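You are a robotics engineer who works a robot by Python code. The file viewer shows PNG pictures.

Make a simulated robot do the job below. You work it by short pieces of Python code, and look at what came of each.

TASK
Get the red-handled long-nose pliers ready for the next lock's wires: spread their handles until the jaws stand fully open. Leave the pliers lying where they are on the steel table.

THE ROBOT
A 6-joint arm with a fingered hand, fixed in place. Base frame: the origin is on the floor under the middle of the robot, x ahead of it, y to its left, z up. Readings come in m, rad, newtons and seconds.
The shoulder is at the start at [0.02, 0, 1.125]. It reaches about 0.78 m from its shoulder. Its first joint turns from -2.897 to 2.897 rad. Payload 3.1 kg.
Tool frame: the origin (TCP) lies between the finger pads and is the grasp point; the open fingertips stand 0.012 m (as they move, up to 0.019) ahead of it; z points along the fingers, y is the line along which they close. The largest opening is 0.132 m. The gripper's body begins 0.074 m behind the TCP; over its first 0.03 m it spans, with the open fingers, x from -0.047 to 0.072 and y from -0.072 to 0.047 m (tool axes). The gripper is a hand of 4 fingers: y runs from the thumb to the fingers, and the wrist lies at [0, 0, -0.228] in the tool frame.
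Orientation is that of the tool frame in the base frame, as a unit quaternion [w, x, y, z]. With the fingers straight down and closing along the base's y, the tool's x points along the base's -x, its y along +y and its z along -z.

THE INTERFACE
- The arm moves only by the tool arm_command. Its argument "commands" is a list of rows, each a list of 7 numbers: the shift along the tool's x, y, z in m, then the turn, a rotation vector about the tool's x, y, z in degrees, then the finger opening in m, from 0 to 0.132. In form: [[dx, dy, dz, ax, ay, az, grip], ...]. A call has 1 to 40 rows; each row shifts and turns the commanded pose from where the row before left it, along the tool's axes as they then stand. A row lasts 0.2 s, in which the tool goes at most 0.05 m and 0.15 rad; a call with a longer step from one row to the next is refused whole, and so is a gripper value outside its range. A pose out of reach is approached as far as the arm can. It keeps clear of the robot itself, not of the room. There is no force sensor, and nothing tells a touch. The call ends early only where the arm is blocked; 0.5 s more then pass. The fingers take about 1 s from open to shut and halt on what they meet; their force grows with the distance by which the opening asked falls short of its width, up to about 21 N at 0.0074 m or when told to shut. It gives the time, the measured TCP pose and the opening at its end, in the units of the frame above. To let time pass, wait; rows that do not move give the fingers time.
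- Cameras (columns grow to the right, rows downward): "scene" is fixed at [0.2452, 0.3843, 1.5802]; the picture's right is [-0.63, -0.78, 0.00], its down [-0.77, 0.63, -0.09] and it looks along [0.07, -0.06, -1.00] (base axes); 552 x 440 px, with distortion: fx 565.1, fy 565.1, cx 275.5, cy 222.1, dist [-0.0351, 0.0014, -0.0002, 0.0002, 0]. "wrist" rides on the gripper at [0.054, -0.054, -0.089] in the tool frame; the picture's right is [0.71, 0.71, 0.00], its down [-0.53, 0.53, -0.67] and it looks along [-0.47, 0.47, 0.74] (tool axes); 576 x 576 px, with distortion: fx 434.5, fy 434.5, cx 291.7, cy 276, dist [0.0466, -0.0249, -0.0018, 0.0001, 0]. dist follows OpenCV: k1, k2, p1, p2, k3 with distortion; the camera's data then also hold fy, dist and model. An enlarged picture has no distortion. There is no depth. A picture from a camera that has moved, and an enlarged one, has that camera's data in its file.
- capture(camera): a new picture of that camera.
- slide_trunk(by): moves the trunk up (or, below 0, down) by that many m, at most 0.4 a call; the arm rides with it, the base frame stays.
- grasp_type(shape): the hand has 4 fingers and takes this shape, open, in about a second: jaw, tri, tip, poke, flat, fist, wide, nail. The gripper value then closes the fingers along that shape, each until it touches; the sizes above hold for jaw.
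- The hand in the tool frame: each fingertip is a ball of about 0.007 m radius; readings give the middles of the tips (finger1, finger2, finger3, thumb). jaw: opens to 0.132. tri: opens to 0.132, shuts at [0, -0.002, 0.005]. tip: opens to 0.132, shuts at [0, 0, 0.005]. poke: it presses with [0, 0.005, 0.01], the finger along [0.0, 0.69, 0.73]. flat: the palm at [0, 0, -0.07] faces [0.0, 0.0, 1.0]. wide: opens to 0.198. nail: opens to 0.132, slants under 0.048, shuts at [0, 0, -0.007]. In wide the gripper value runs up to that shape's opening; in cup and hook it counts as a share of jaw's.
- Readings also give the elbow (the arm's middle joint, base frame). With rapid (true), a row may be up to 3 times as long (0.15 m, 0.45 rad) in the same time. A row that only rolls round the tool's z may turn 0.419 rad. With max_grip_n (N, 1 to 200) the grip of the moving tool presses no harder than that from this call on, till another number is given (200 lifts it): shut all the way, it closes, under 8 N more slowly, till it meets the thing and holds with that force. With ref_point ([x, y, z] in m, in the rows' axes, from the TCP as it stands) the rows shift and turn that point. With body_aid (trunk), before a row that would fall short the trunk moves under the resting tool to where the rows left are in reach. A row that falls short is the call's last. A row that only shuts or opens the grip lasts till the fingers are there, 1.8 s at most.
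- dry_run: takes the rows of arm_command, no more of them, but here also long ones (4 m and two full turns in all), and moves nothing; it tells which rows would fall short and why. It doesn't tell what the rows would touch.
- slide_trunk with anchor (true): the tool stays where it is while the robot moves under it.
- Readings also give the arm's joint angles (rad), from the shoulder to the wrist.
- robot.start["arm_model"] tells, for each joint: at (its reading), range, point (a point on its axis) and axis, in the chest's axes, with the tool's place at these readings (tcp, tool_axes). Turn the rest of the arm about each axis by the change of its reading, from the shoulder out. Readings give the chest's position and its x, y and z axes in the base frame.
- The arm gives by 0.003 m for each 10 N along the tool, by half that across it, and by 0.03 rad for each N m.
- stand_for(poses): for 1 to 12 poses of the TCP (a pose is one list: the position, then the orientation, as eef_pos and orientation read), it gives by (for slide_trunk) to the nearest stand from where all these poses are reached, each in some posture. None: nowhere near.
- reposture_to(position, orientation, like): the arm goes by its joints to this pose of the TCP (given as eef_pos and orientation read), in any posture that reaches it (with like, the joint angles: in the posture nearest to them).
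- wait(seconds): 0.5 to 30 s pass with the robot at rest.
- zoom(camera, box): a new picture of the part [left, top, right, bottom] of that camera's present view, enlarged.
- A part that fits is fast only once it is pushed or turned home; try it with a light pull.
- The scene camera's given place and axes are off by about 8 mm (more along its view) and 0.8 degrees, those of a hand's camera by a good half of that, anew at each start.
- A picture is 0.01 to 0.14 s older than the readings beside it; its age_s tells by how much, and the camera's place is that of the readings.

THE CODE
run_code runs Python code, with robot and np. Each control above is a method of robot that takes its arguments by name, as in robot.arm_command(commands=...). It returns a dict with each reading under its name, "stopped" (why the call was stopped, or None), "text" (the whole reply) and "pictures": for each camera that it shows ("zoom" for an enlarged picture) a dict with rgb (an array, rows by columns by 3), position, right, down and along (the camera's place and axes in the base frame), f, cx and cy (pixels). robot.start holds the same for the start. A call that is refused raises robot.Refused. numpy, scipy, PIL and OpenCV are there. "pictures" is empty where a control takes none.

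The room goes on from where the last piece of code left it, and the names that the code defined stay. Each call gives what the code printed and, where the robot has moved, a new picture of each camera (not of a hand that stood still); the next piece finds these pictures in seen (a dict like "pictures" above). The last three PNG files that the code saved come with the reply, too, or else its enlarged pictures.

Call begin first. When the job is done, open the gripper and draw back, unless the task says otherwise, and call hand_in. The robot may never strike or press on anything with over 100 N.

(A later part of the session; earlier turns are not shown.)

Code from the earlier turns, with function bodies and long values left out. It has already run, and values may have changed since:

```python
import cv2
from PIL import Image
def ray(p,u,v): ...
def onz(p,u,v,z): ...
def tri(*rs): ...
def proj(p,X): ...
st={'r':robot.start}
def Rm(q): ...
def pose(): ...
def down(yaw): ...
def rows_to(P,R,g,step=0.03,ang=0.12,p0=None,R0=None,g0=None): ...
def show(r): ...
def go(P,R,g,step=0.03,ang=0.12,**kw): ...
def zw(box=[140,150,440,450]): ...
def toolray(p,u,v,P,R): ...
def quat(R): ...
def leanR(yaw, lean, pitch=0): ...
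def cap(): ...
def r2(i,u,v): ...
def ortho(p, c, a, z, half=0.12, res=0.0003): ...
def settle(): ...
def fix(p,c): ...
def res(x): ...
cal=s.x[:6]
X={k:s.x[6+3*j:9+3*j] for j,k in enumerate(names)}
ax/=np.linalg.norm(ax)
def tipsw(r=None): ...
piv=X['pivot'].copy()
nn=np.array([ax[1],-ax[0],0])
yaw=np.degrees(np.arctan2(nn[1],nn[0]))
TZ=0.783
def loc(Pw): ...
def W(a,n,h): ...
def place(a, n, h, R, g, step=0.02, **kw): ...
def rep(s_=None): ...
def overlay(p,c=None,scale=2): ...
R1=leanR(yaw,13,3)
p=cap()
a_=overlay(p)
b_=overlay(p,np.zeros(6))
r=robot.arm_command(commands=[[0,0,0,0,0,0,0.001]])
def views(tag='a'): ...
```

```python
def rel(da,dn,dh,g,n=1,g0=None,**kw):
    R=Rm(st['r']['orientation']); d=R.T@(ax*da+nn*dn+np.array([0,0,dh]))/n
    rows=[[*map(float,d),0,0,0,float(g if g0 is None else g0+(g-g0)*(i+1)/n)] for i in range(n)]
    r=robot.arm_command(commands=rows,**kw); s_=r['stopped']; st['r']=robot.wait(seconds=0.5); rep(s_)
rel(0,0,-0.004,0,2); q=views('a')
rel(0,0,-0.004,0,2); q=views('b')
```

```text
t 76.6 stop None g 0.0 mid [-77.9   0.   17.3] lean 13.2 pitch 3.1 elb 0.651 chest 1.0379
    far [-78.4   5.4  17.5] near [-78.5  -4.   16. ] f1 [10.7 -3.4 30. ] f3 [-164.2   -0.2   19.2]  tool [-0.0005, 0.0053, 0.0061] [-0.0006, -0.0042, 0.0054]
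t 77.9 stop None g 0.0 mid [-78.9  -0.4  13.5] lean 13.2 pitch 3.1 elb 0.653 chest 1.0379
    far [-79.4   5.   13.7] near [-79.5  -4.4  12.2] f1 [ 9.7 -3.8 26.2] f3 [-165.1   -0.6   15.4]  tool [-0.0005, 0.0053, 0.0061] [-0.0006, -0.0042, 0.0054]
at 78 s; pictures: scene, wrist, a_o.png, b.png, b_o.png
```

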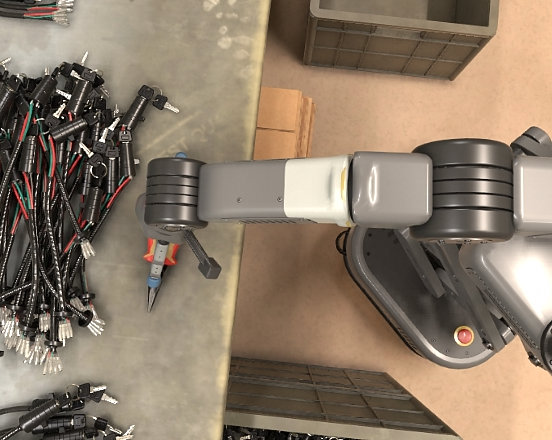

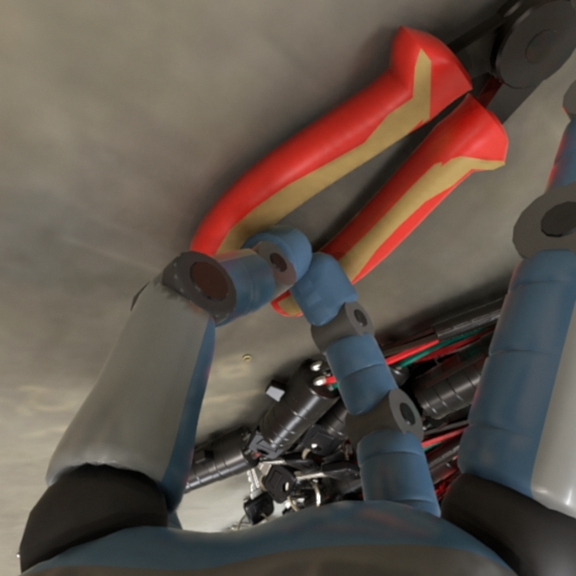

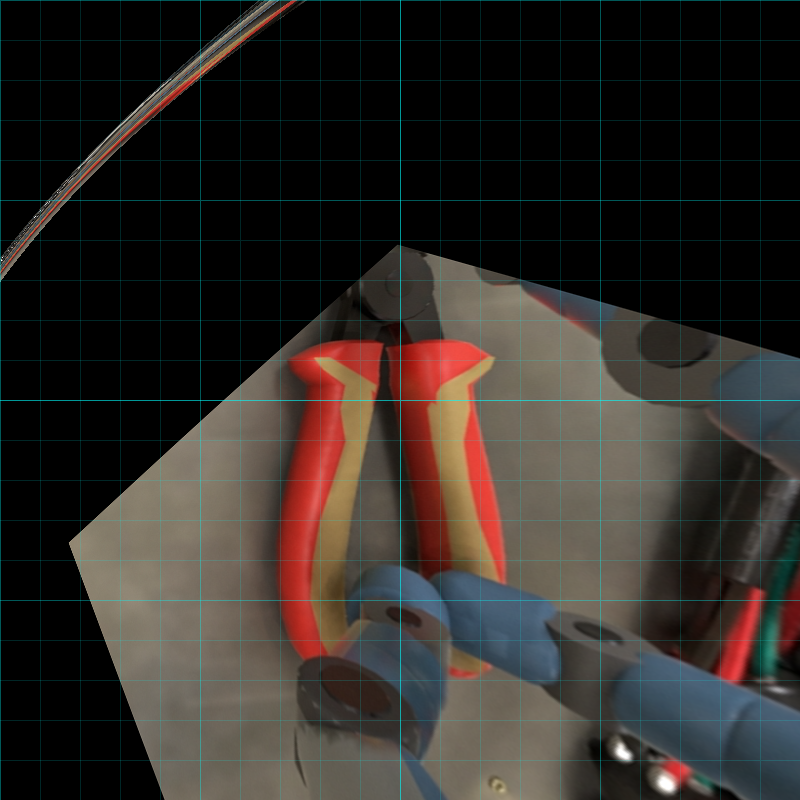

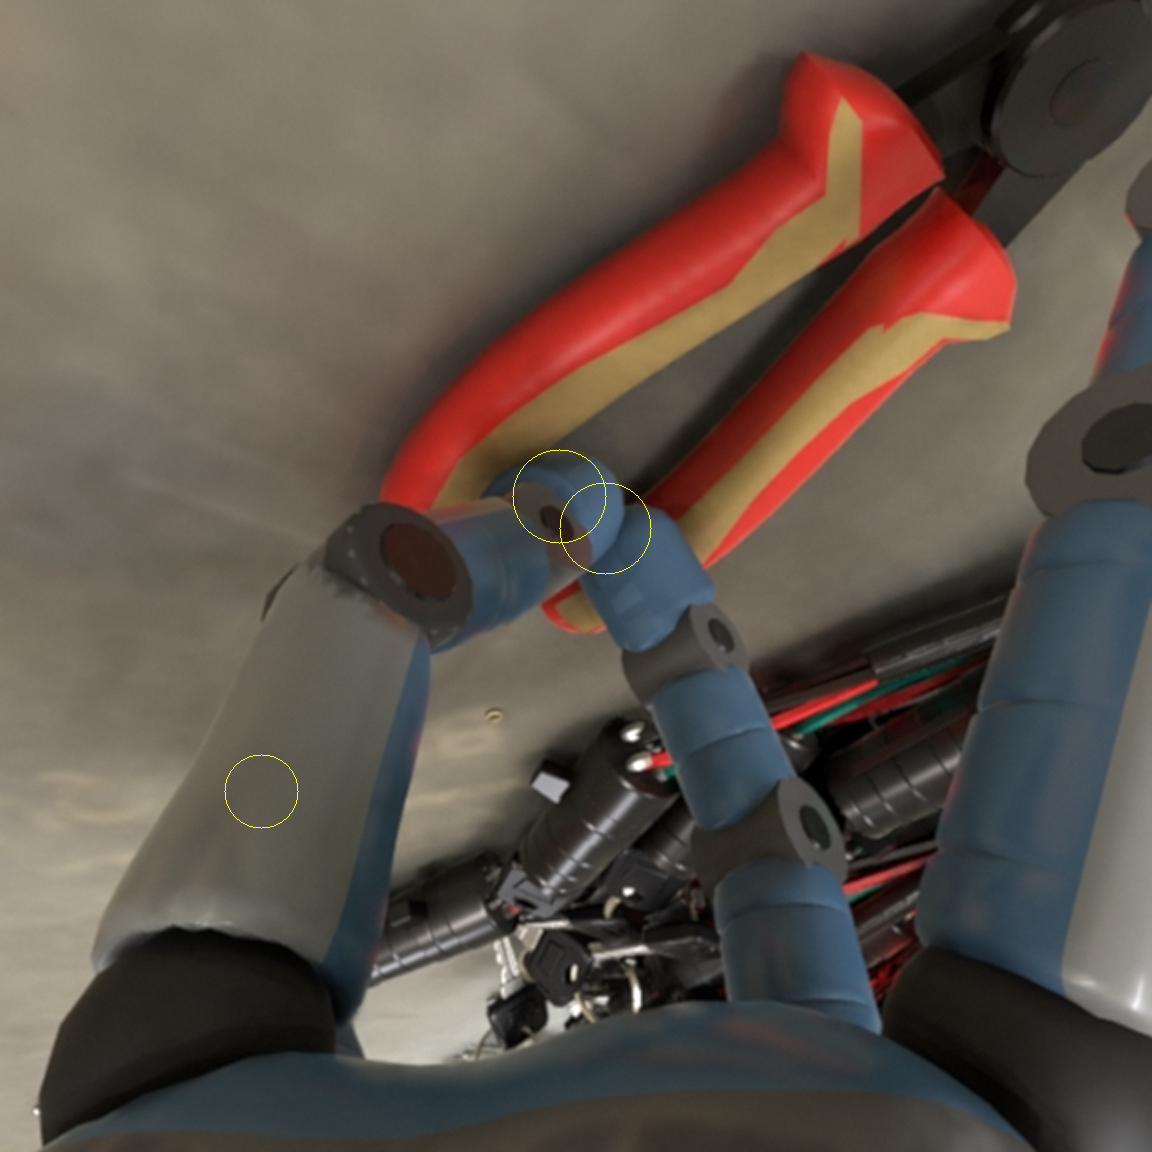

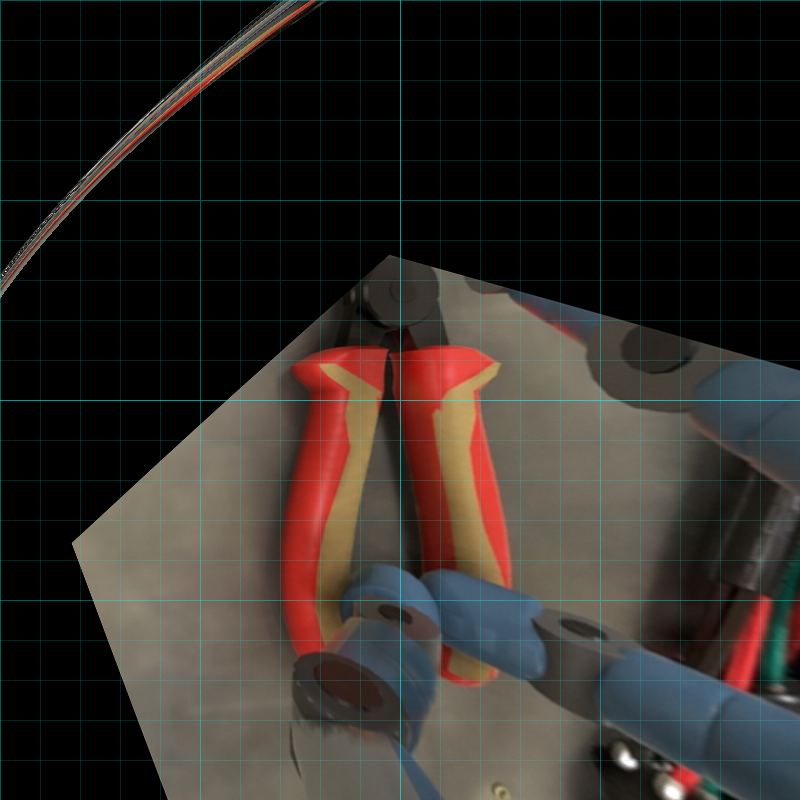

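```python
rel(0,0,-0.003,0,2); q=views('a')
st['r']=robot.arm_command(commands=[[0,0,0,0,0,0,0.004],[0,0,0,0,0,0,0.008]],max_grip_n=10); st['r']=robot.wait(seconds=0.5); rep()
q=views('b')
```

```text
t 79.2 stop None g 0.0 mid [-79.    0.5  10.8] lean 13.2 pitch 3.1 elb 0.648 chest 1.0379
    far [-79.5   6.   11. ] near [-79.6  -3.4   9.5] f1 [ 9.6 -2.9 23.5] f3 [-165.3    0.4   12.7]  tool [-0.0005, 0.0053, 0.0061] [-0.0006, -0.0042, 0.0054]
t 81.2 stop None g 0.009 mid [-79.5   1.2  12.2] lean 13.2 pitch 3.1 elb 0.644 chest 1.0379
    far [-79.3  10.1  14.5] near [-78.6 -10.7   9.8] f1 [10.7 -2.8 25.8] f3 [-176.    -1.2   21.3]  tool [0.0002, 0.0092, 0.0048] [0.0009, -0.0122, 0.0047]
at 81 s; pictures: scene, wrist, a_o.png, b.png, b_o.png
```

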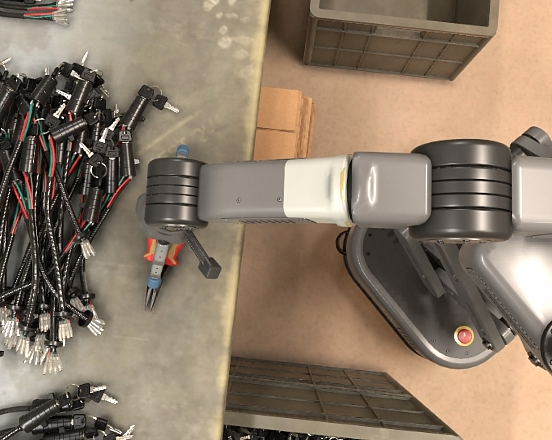

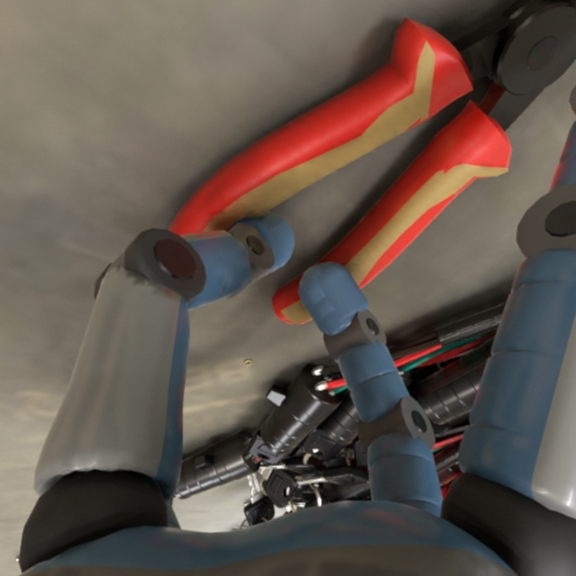

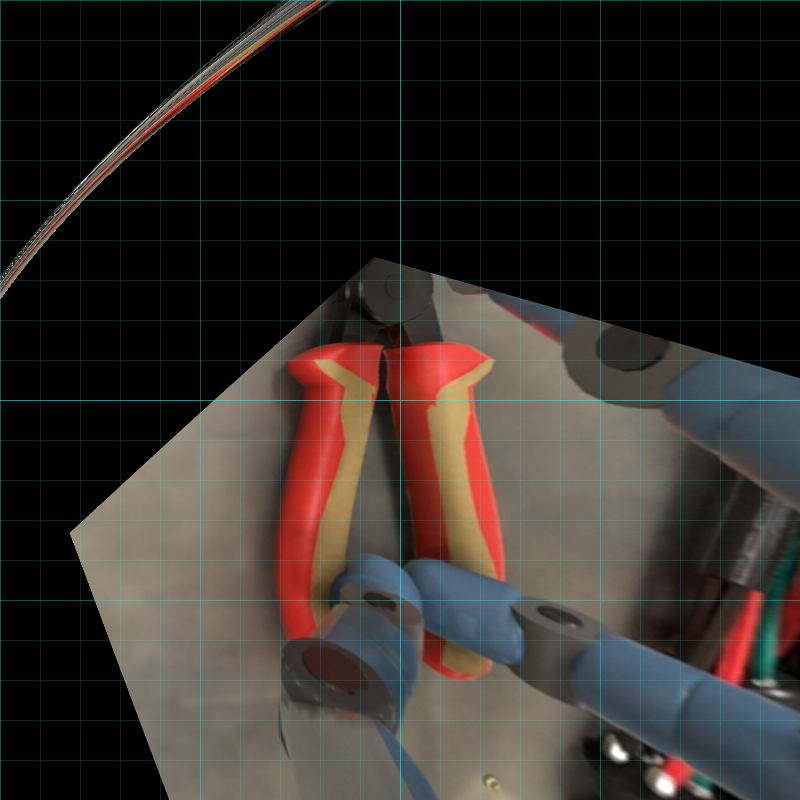

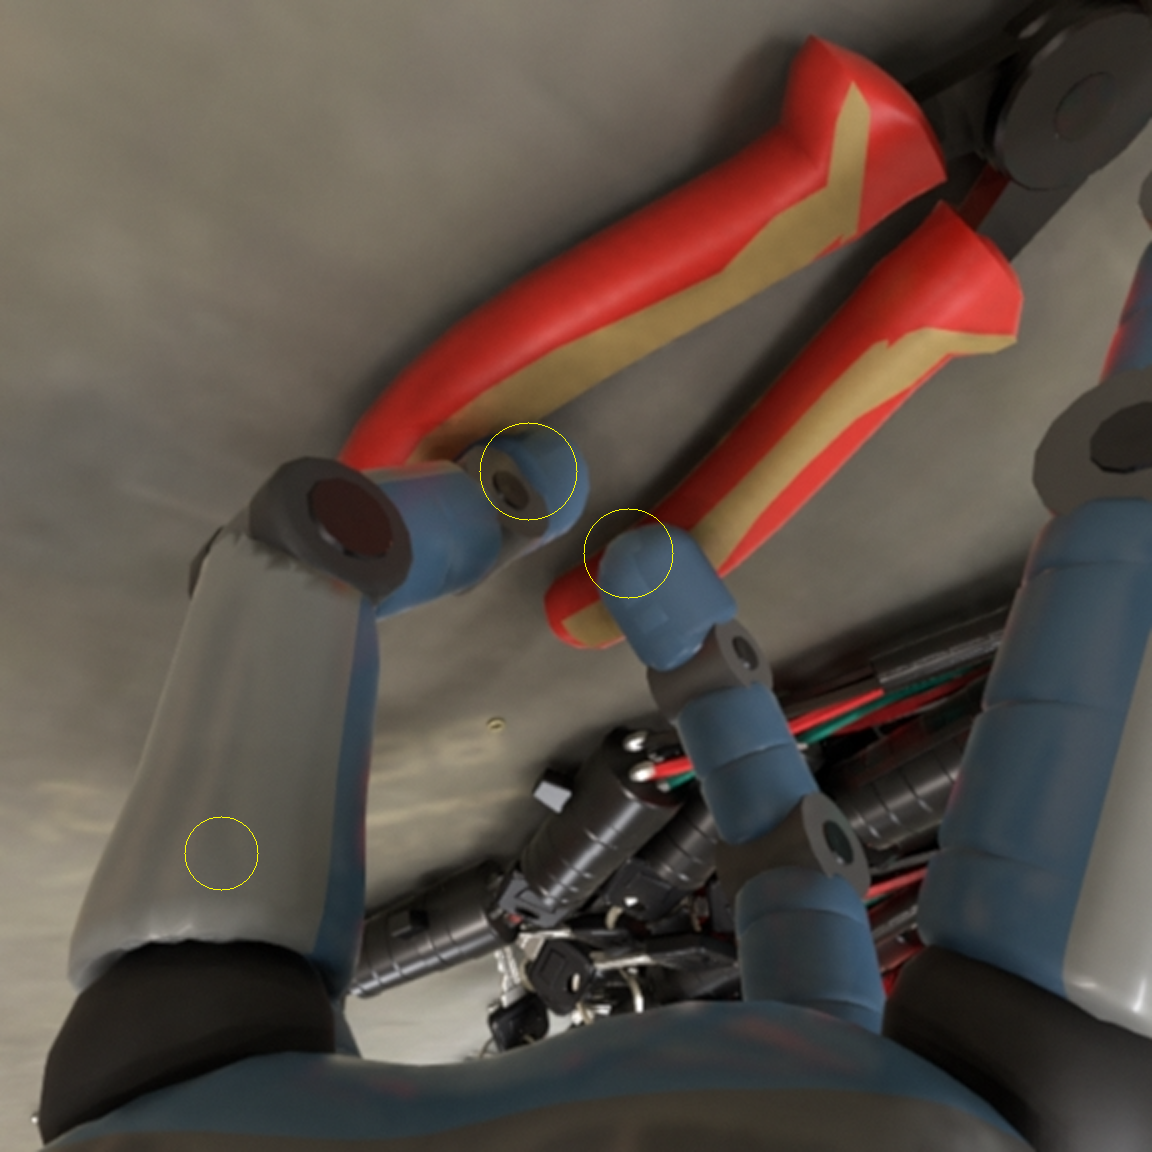

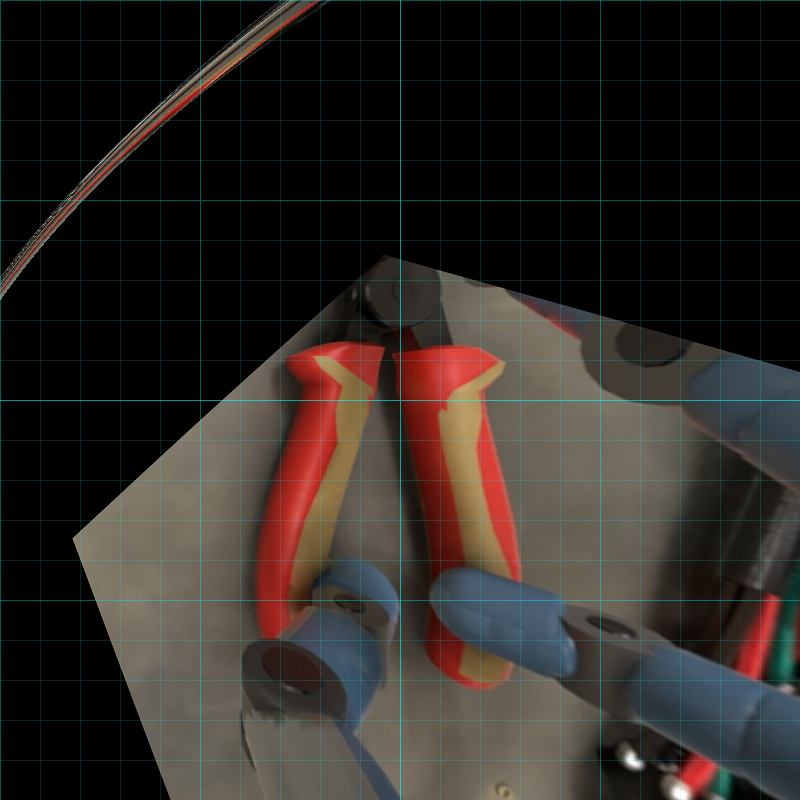

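```python
for i in range(2):
    rel(0,0,-0.0015,0.008,1)
q=views('a')
zz=robot.zoom(camera='scene',box=[110,230,210,330])
Image.fromarray(zz['pictures']['zoom']['rgb']).save('z.png')
```

```text
t 82.4 stop None g 0.0083 mid [-79.2  -0.   10. ] lean 13.2 pitch 3.1 elb 0.642 chest 1.0379
    far [-79.    8.9  12.3] near [-79.2  -9.7   8.1] f1 [10.9 -4.1 23.6] f3 [-175.8   -2.5   19.1]  tool [0.0002, 0.0092, 0.0048] [0.0, -0.0099, 0.0047]
t 83.3 stop None g 0.0087 mid [-79.2   0.9  10.2] lean 13.3 pitch 3.1 elb 0.639 chest 1.0376
    far [-79.    9.8  12.6] near [-79.2  -8.8   8.3] f1 [11.  -3.2 23.9] f3 [-175.8   -1.6   19.2]  tool [0.0002, 0.0092, 0.0048] [0.0, -0.0099, 0.0047]
at 83 s; pictures: scene, wrist, a.png, a_o.png, z.png
```

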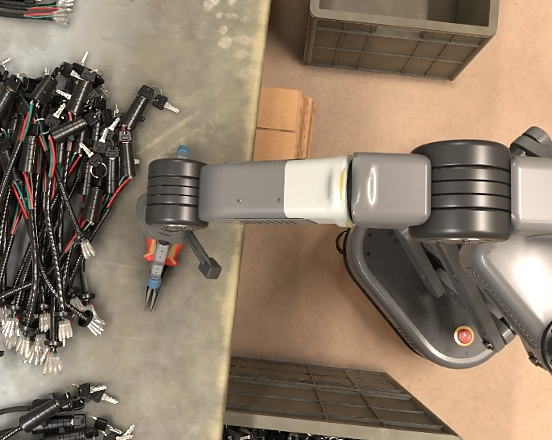

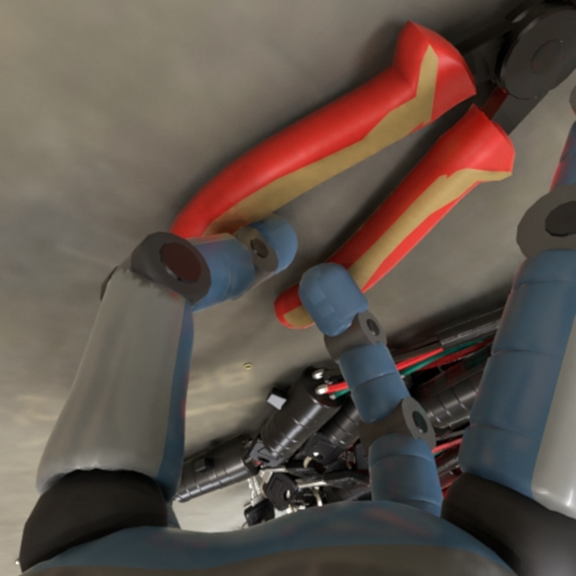

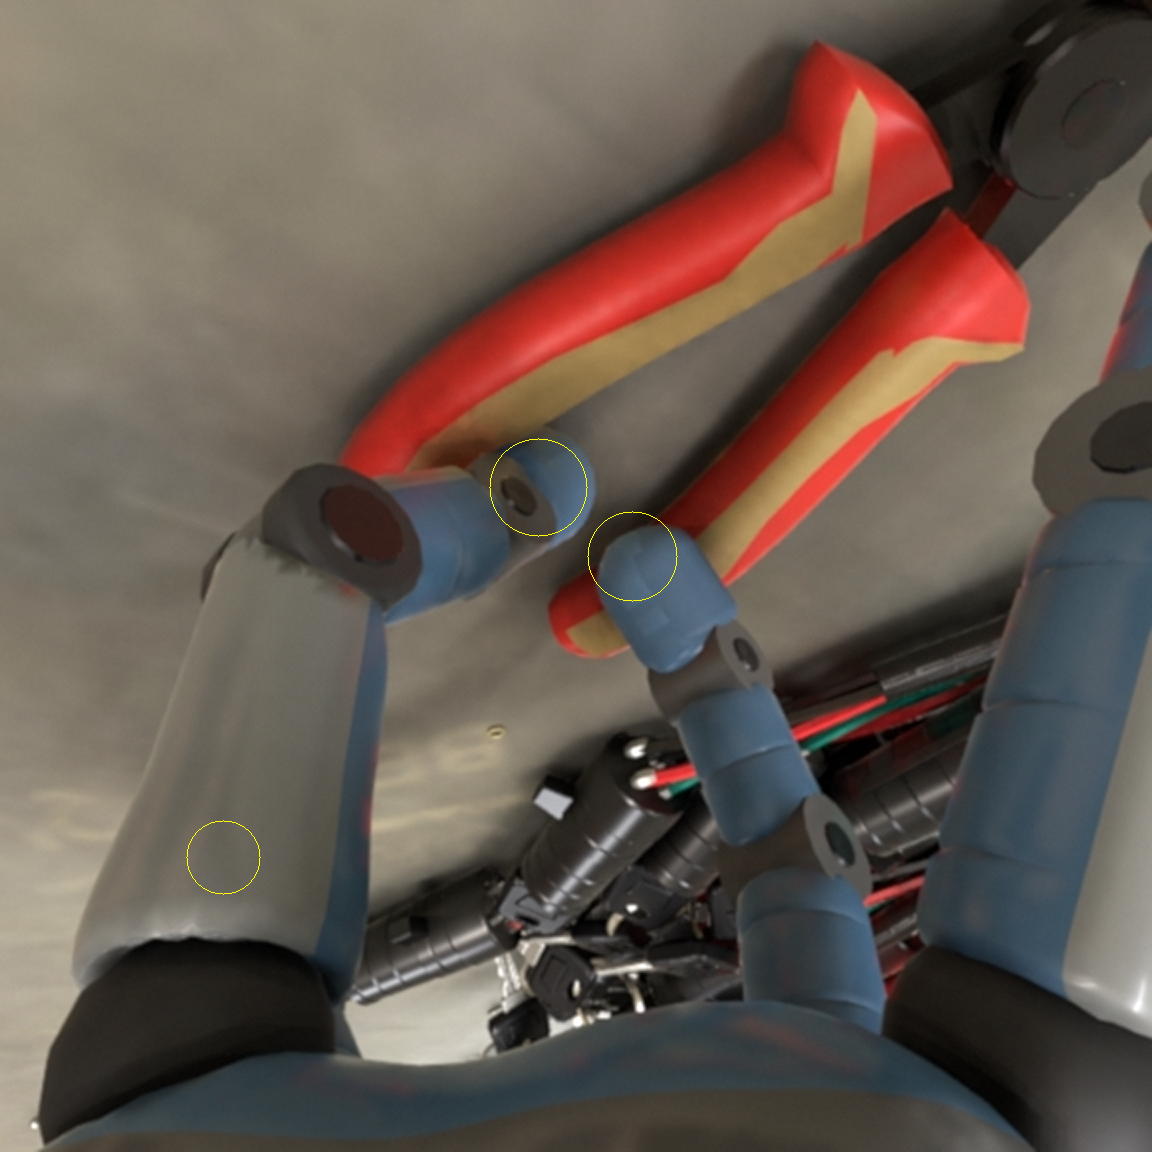

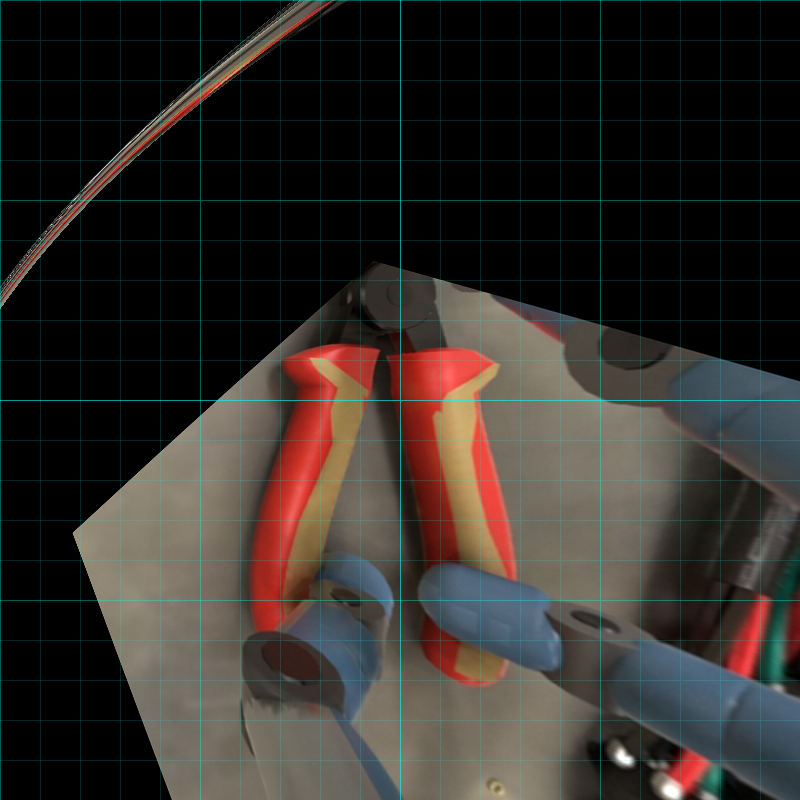

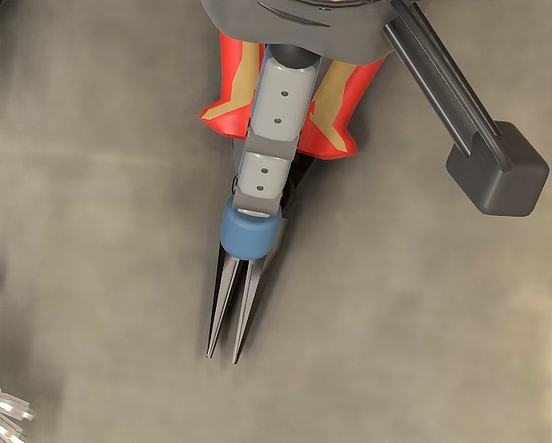

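```python
def sz(tag='z'):
    zz=robot.zoom(camera='scene',box=[90,190,230,330])['pictures']['zoom']
    Image.fromarray(zz['rgb']).save(tag+'.png'); return zz
rel(0,0.001,0.0015,0.020,3,g0=0.008)
q=views('a'); zz=sz()
```

```text
t 85.2 stop None g 0.0209 mid [-79.9   1.8  11.8] lean 13.1 pitch 3.3 elb 0.621 chest 1.0376
    far [-80.   17.2  16.1] near [-80.  -16.2   8.4] f1 [10.2 -2.5 25.7] f3 [-176.5   -0.5   20.5]  tool [-0.0001, 0.016, 0.0043] [-0.0001, -0.0183, 0.0043]
at 85 s; pictures: scene, wrist, a.png, a_o.png, z.png
```

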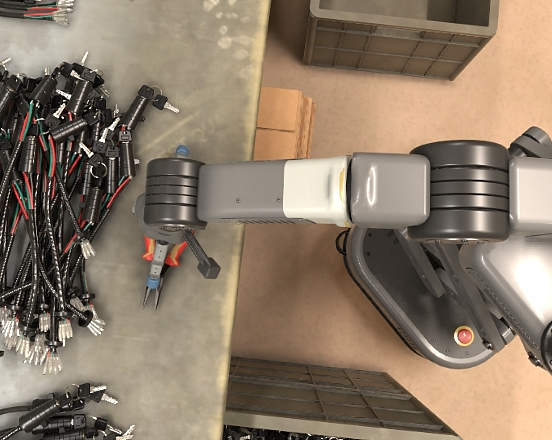

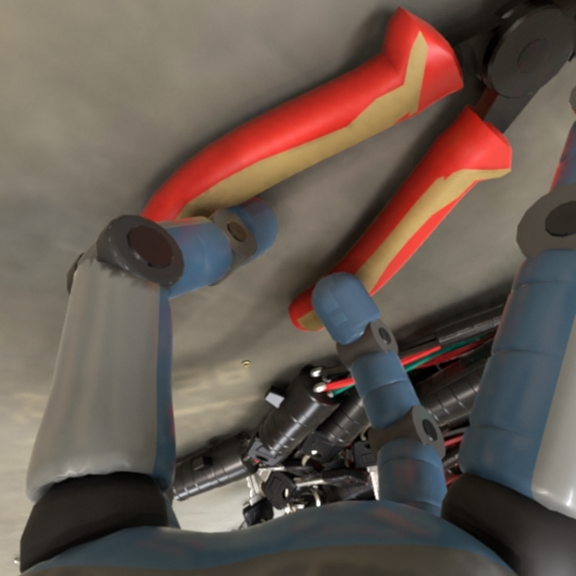

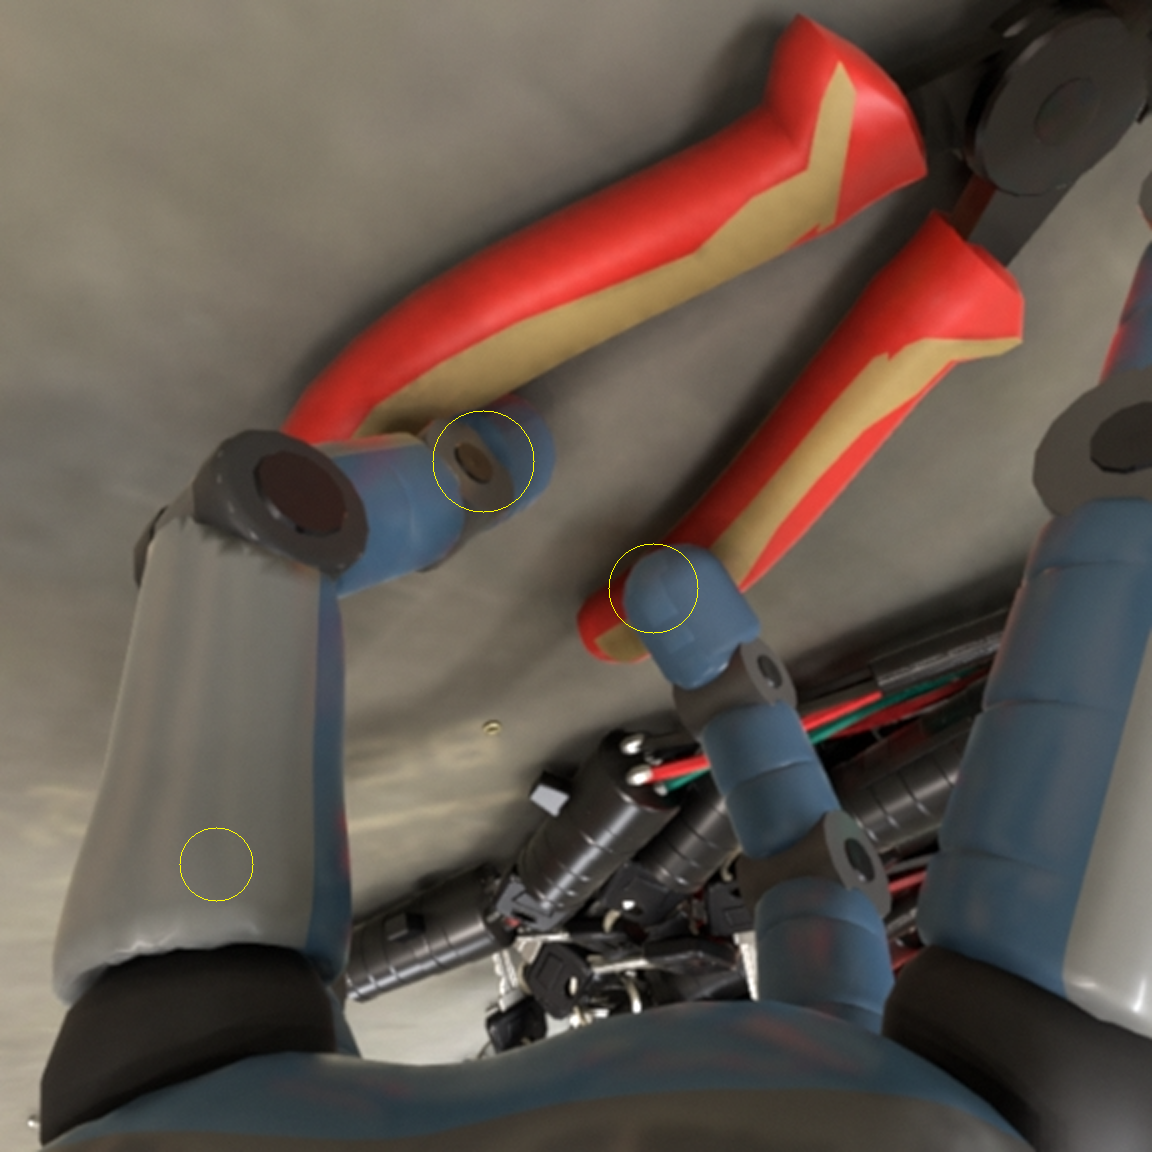

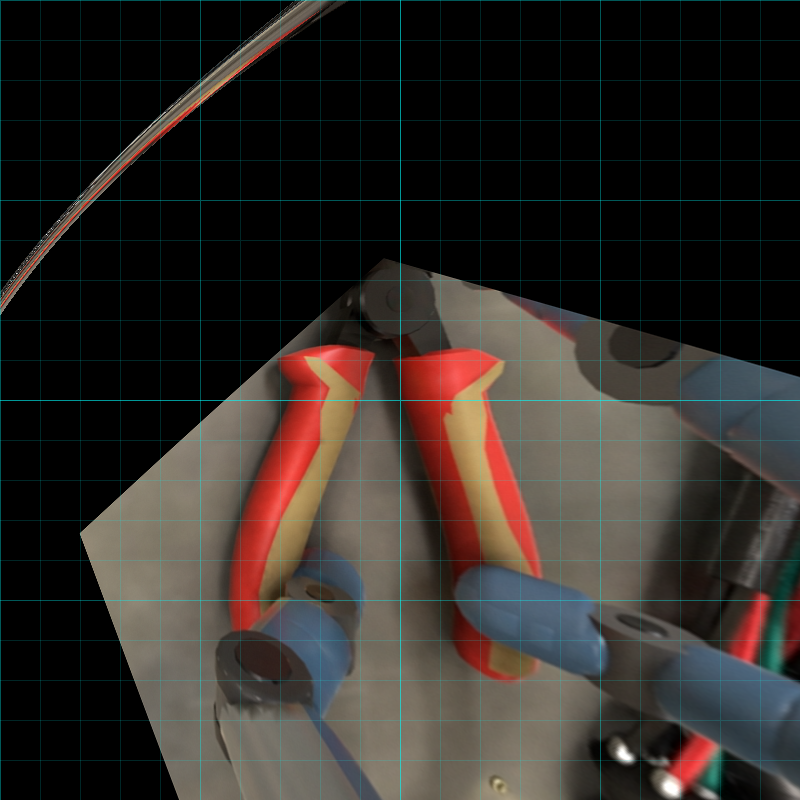

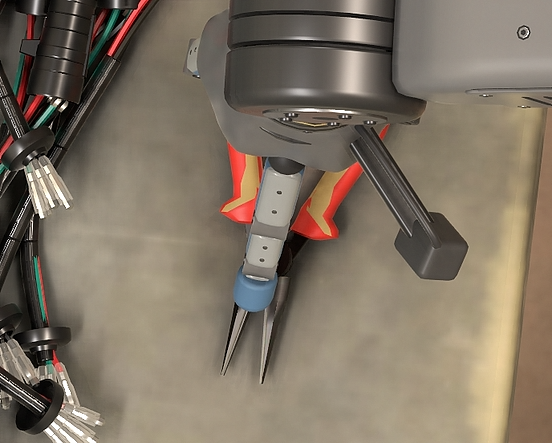

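```python
rel(0,0,0,0.006,3,g0=0.020)
zz=sz('z0')
rel(0.021,-0.0005,-0.001,0.006,4)
q=views('a'); zz=sz()
```

```text
t 88.1 stop None g 0.0051 mid [-79.3   1.2   9.6] lean 12.9 pitch 3.1 elb 0.614 chest 1.0376
    far [-79.2  10.   11.5] near [-78.5  -8.1   8.4] f1 [10.2 -1.8 23. ] f3 [-176.1   -0.3   18.3]  tool [0.0001, 0.009, 0.0052] [0.0008, -0.0093, 0.0042]
t 89.8 stop None g 0.0058 mid [-57.8   0.1   7.8] lean 12.9 pitch 3.1 elb 0.525 chest 1.0376
    far [-57.7   8.9   9.7] near [-57.1  -9.2   6.6] f1 [31.7 -3.1 21.2] f3 [-154.6   -1.2   16.5]  tool [0.0001, 0.009, 0.0052] [0.0008, -0.0093, 0.0042]
at 90 s; pictures: scene, wrist, a.png, a_o.png, z.png
```

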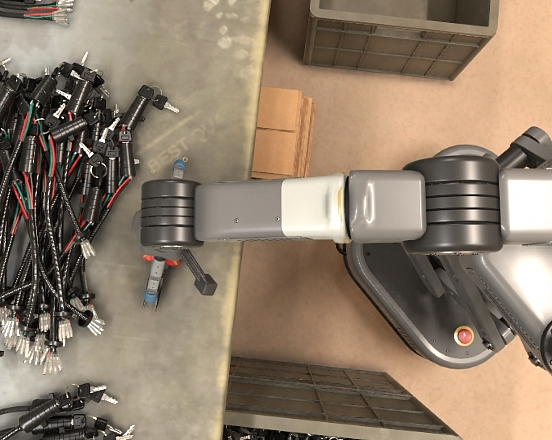

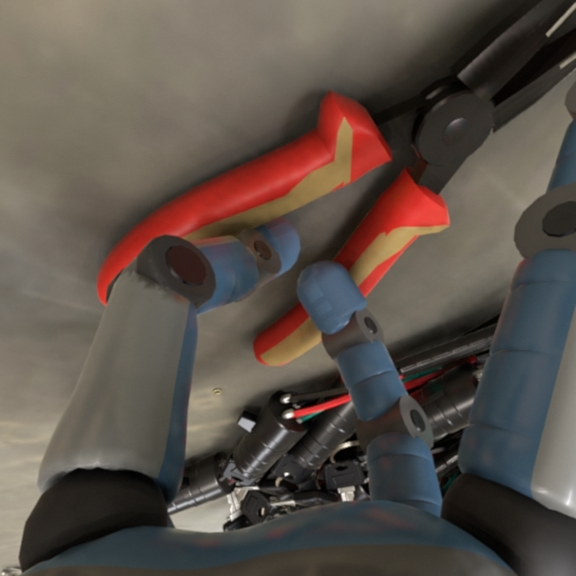

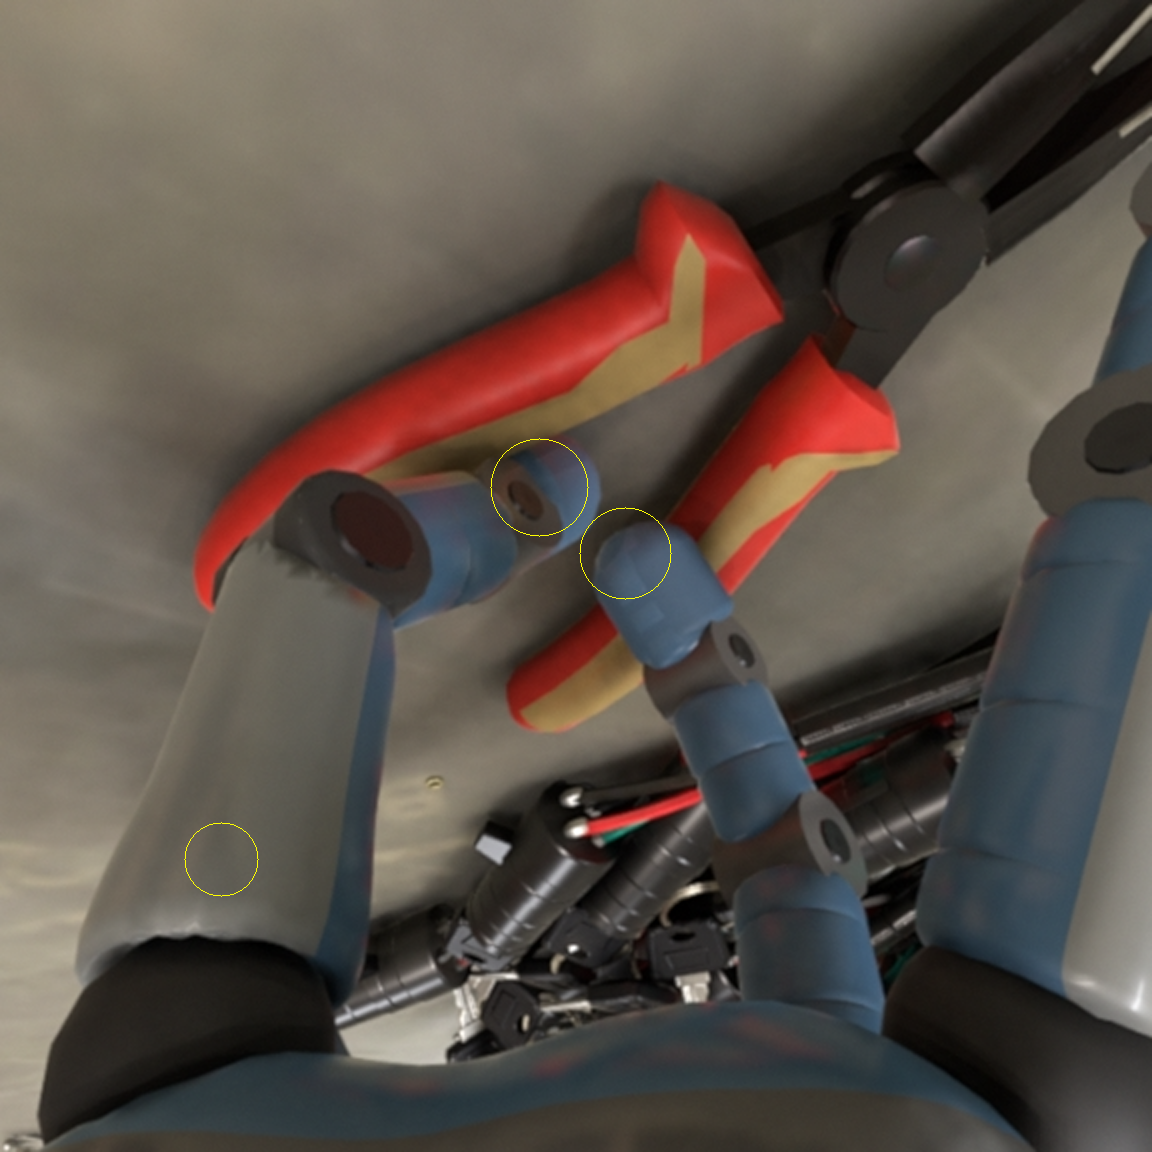

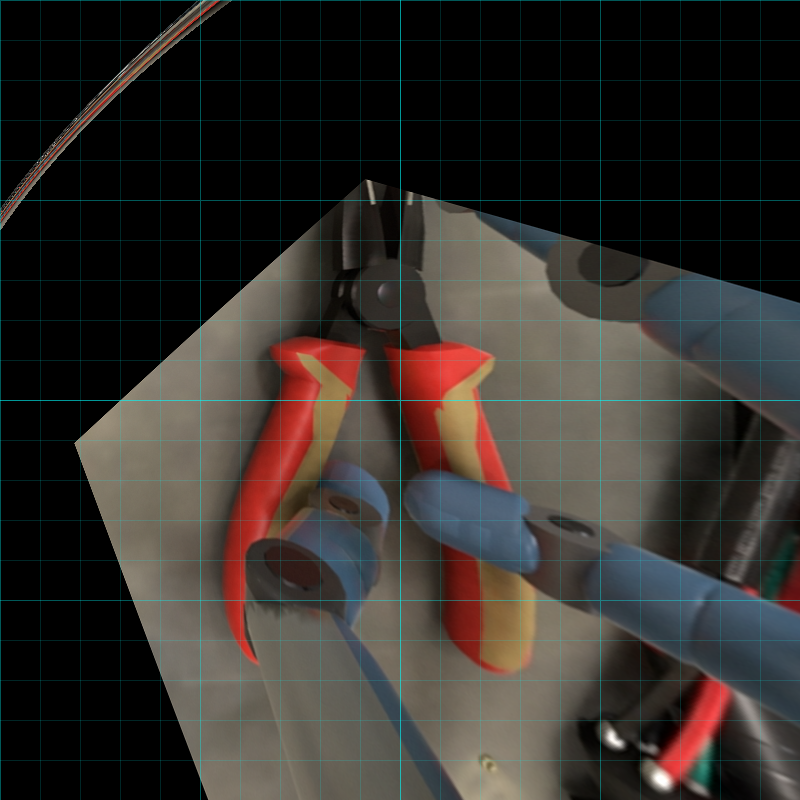

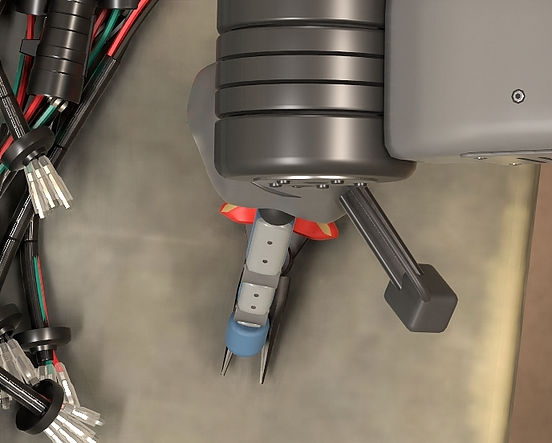

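```python
rel(0,0,0.001,0.018,3,g0=0.006)
q=views('a'); zz=sz()
```

```text
t 91.6 stop None g 0.0174 mid [-58.    0.8   8.6] lean 12.9 pitch 3.1 elb 0.534 chest 1.0369
    far [-58.7  14.7  10.9] near [-57.6 -13.5   5.2] f1 [36.  -3.5 26.1] f3 [-154.3   -0.6   17.3]  tool [-0.0007, 0.014, 0.0059] [0.0004, -0.0147, 0.0052]
at 92 s; pictures: scene, wrist, a.png, a_o.png, z.png
```

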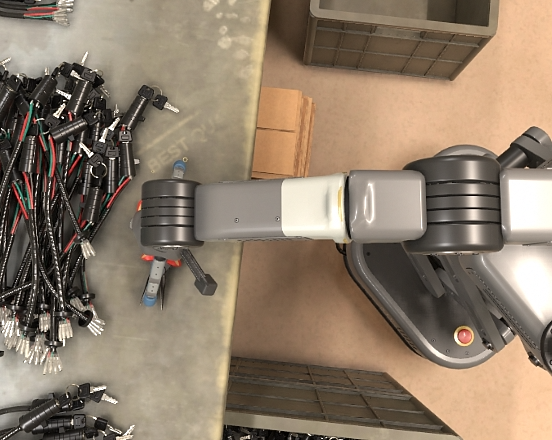

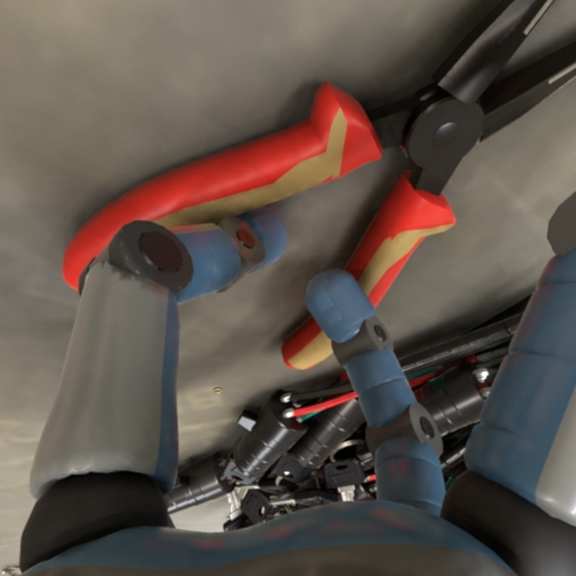

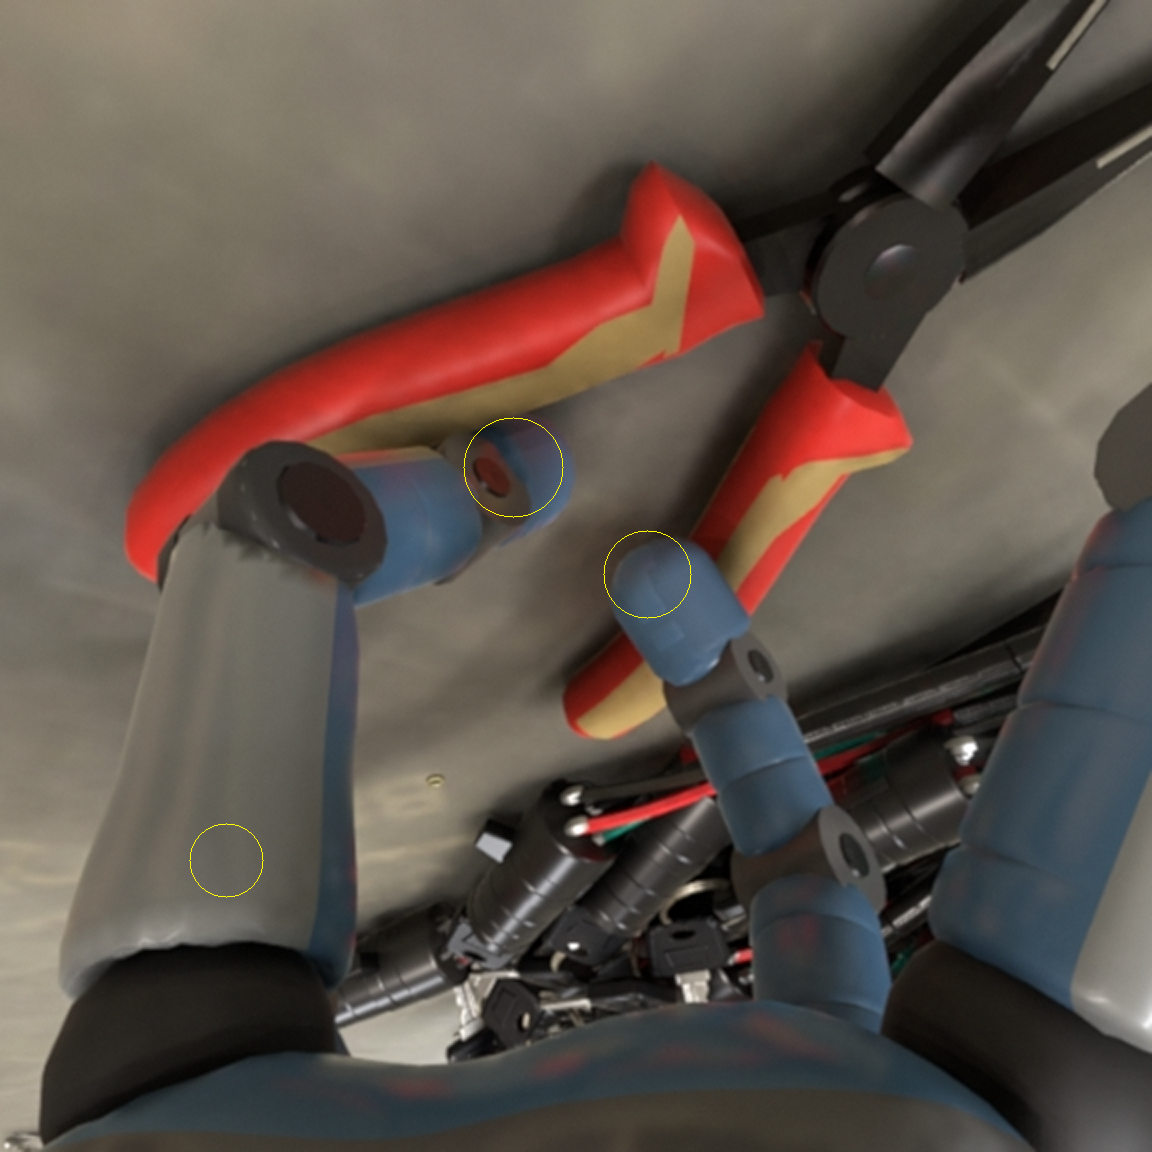

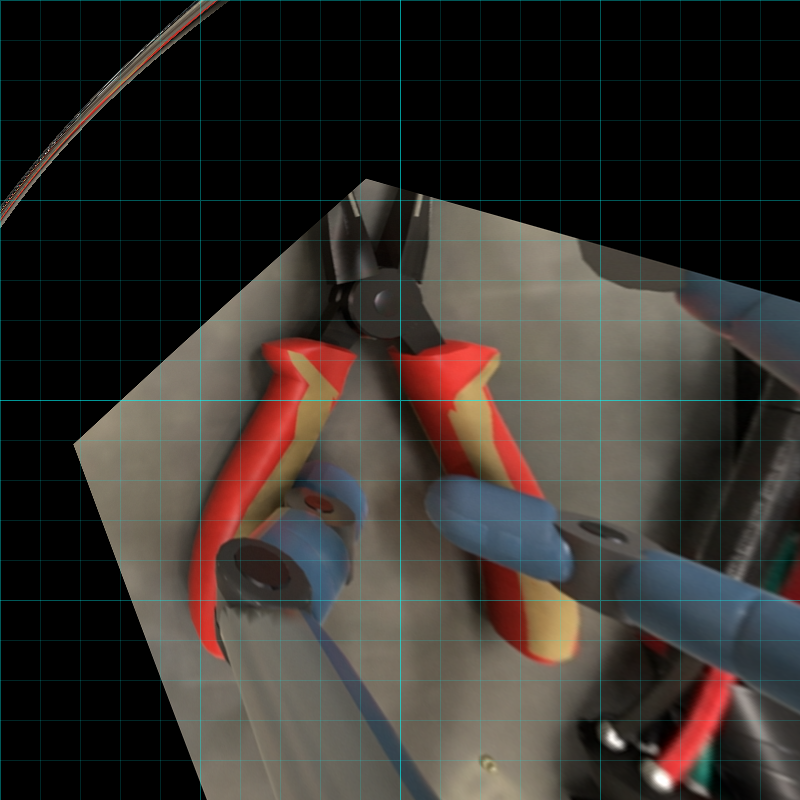

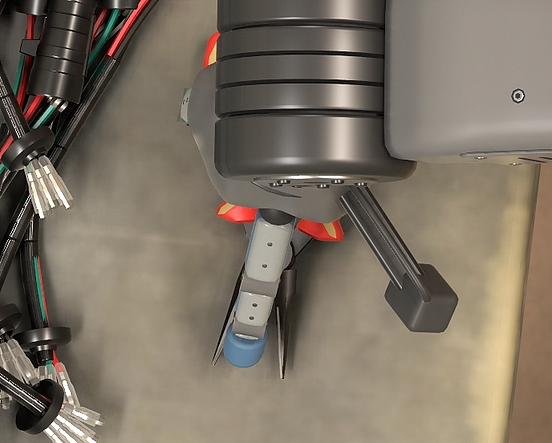

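```python
rel(0,0,0.0008,0.024,2,g0=0.018)
q=views('a'); zz=sz()
```

```text
t 93.1 stop None g 0.0247 mid [-58.9   0.2  10.5] lean 12.9 pitch 3.1 elb 0.543 chest 1.0369
    far [-59.   17.8  14.5] near [-58.6 -18.2   7.1] f1 [36.6 -3.8 28.8] f3 [-157.    -1.9   20.3]  tool [-0.0001, 0.018, 0.0051] [0.0003, -0.0187, 0.0042]
at 93 s; pictures: scene, wrist, a.png, a_o.png, z.png
```

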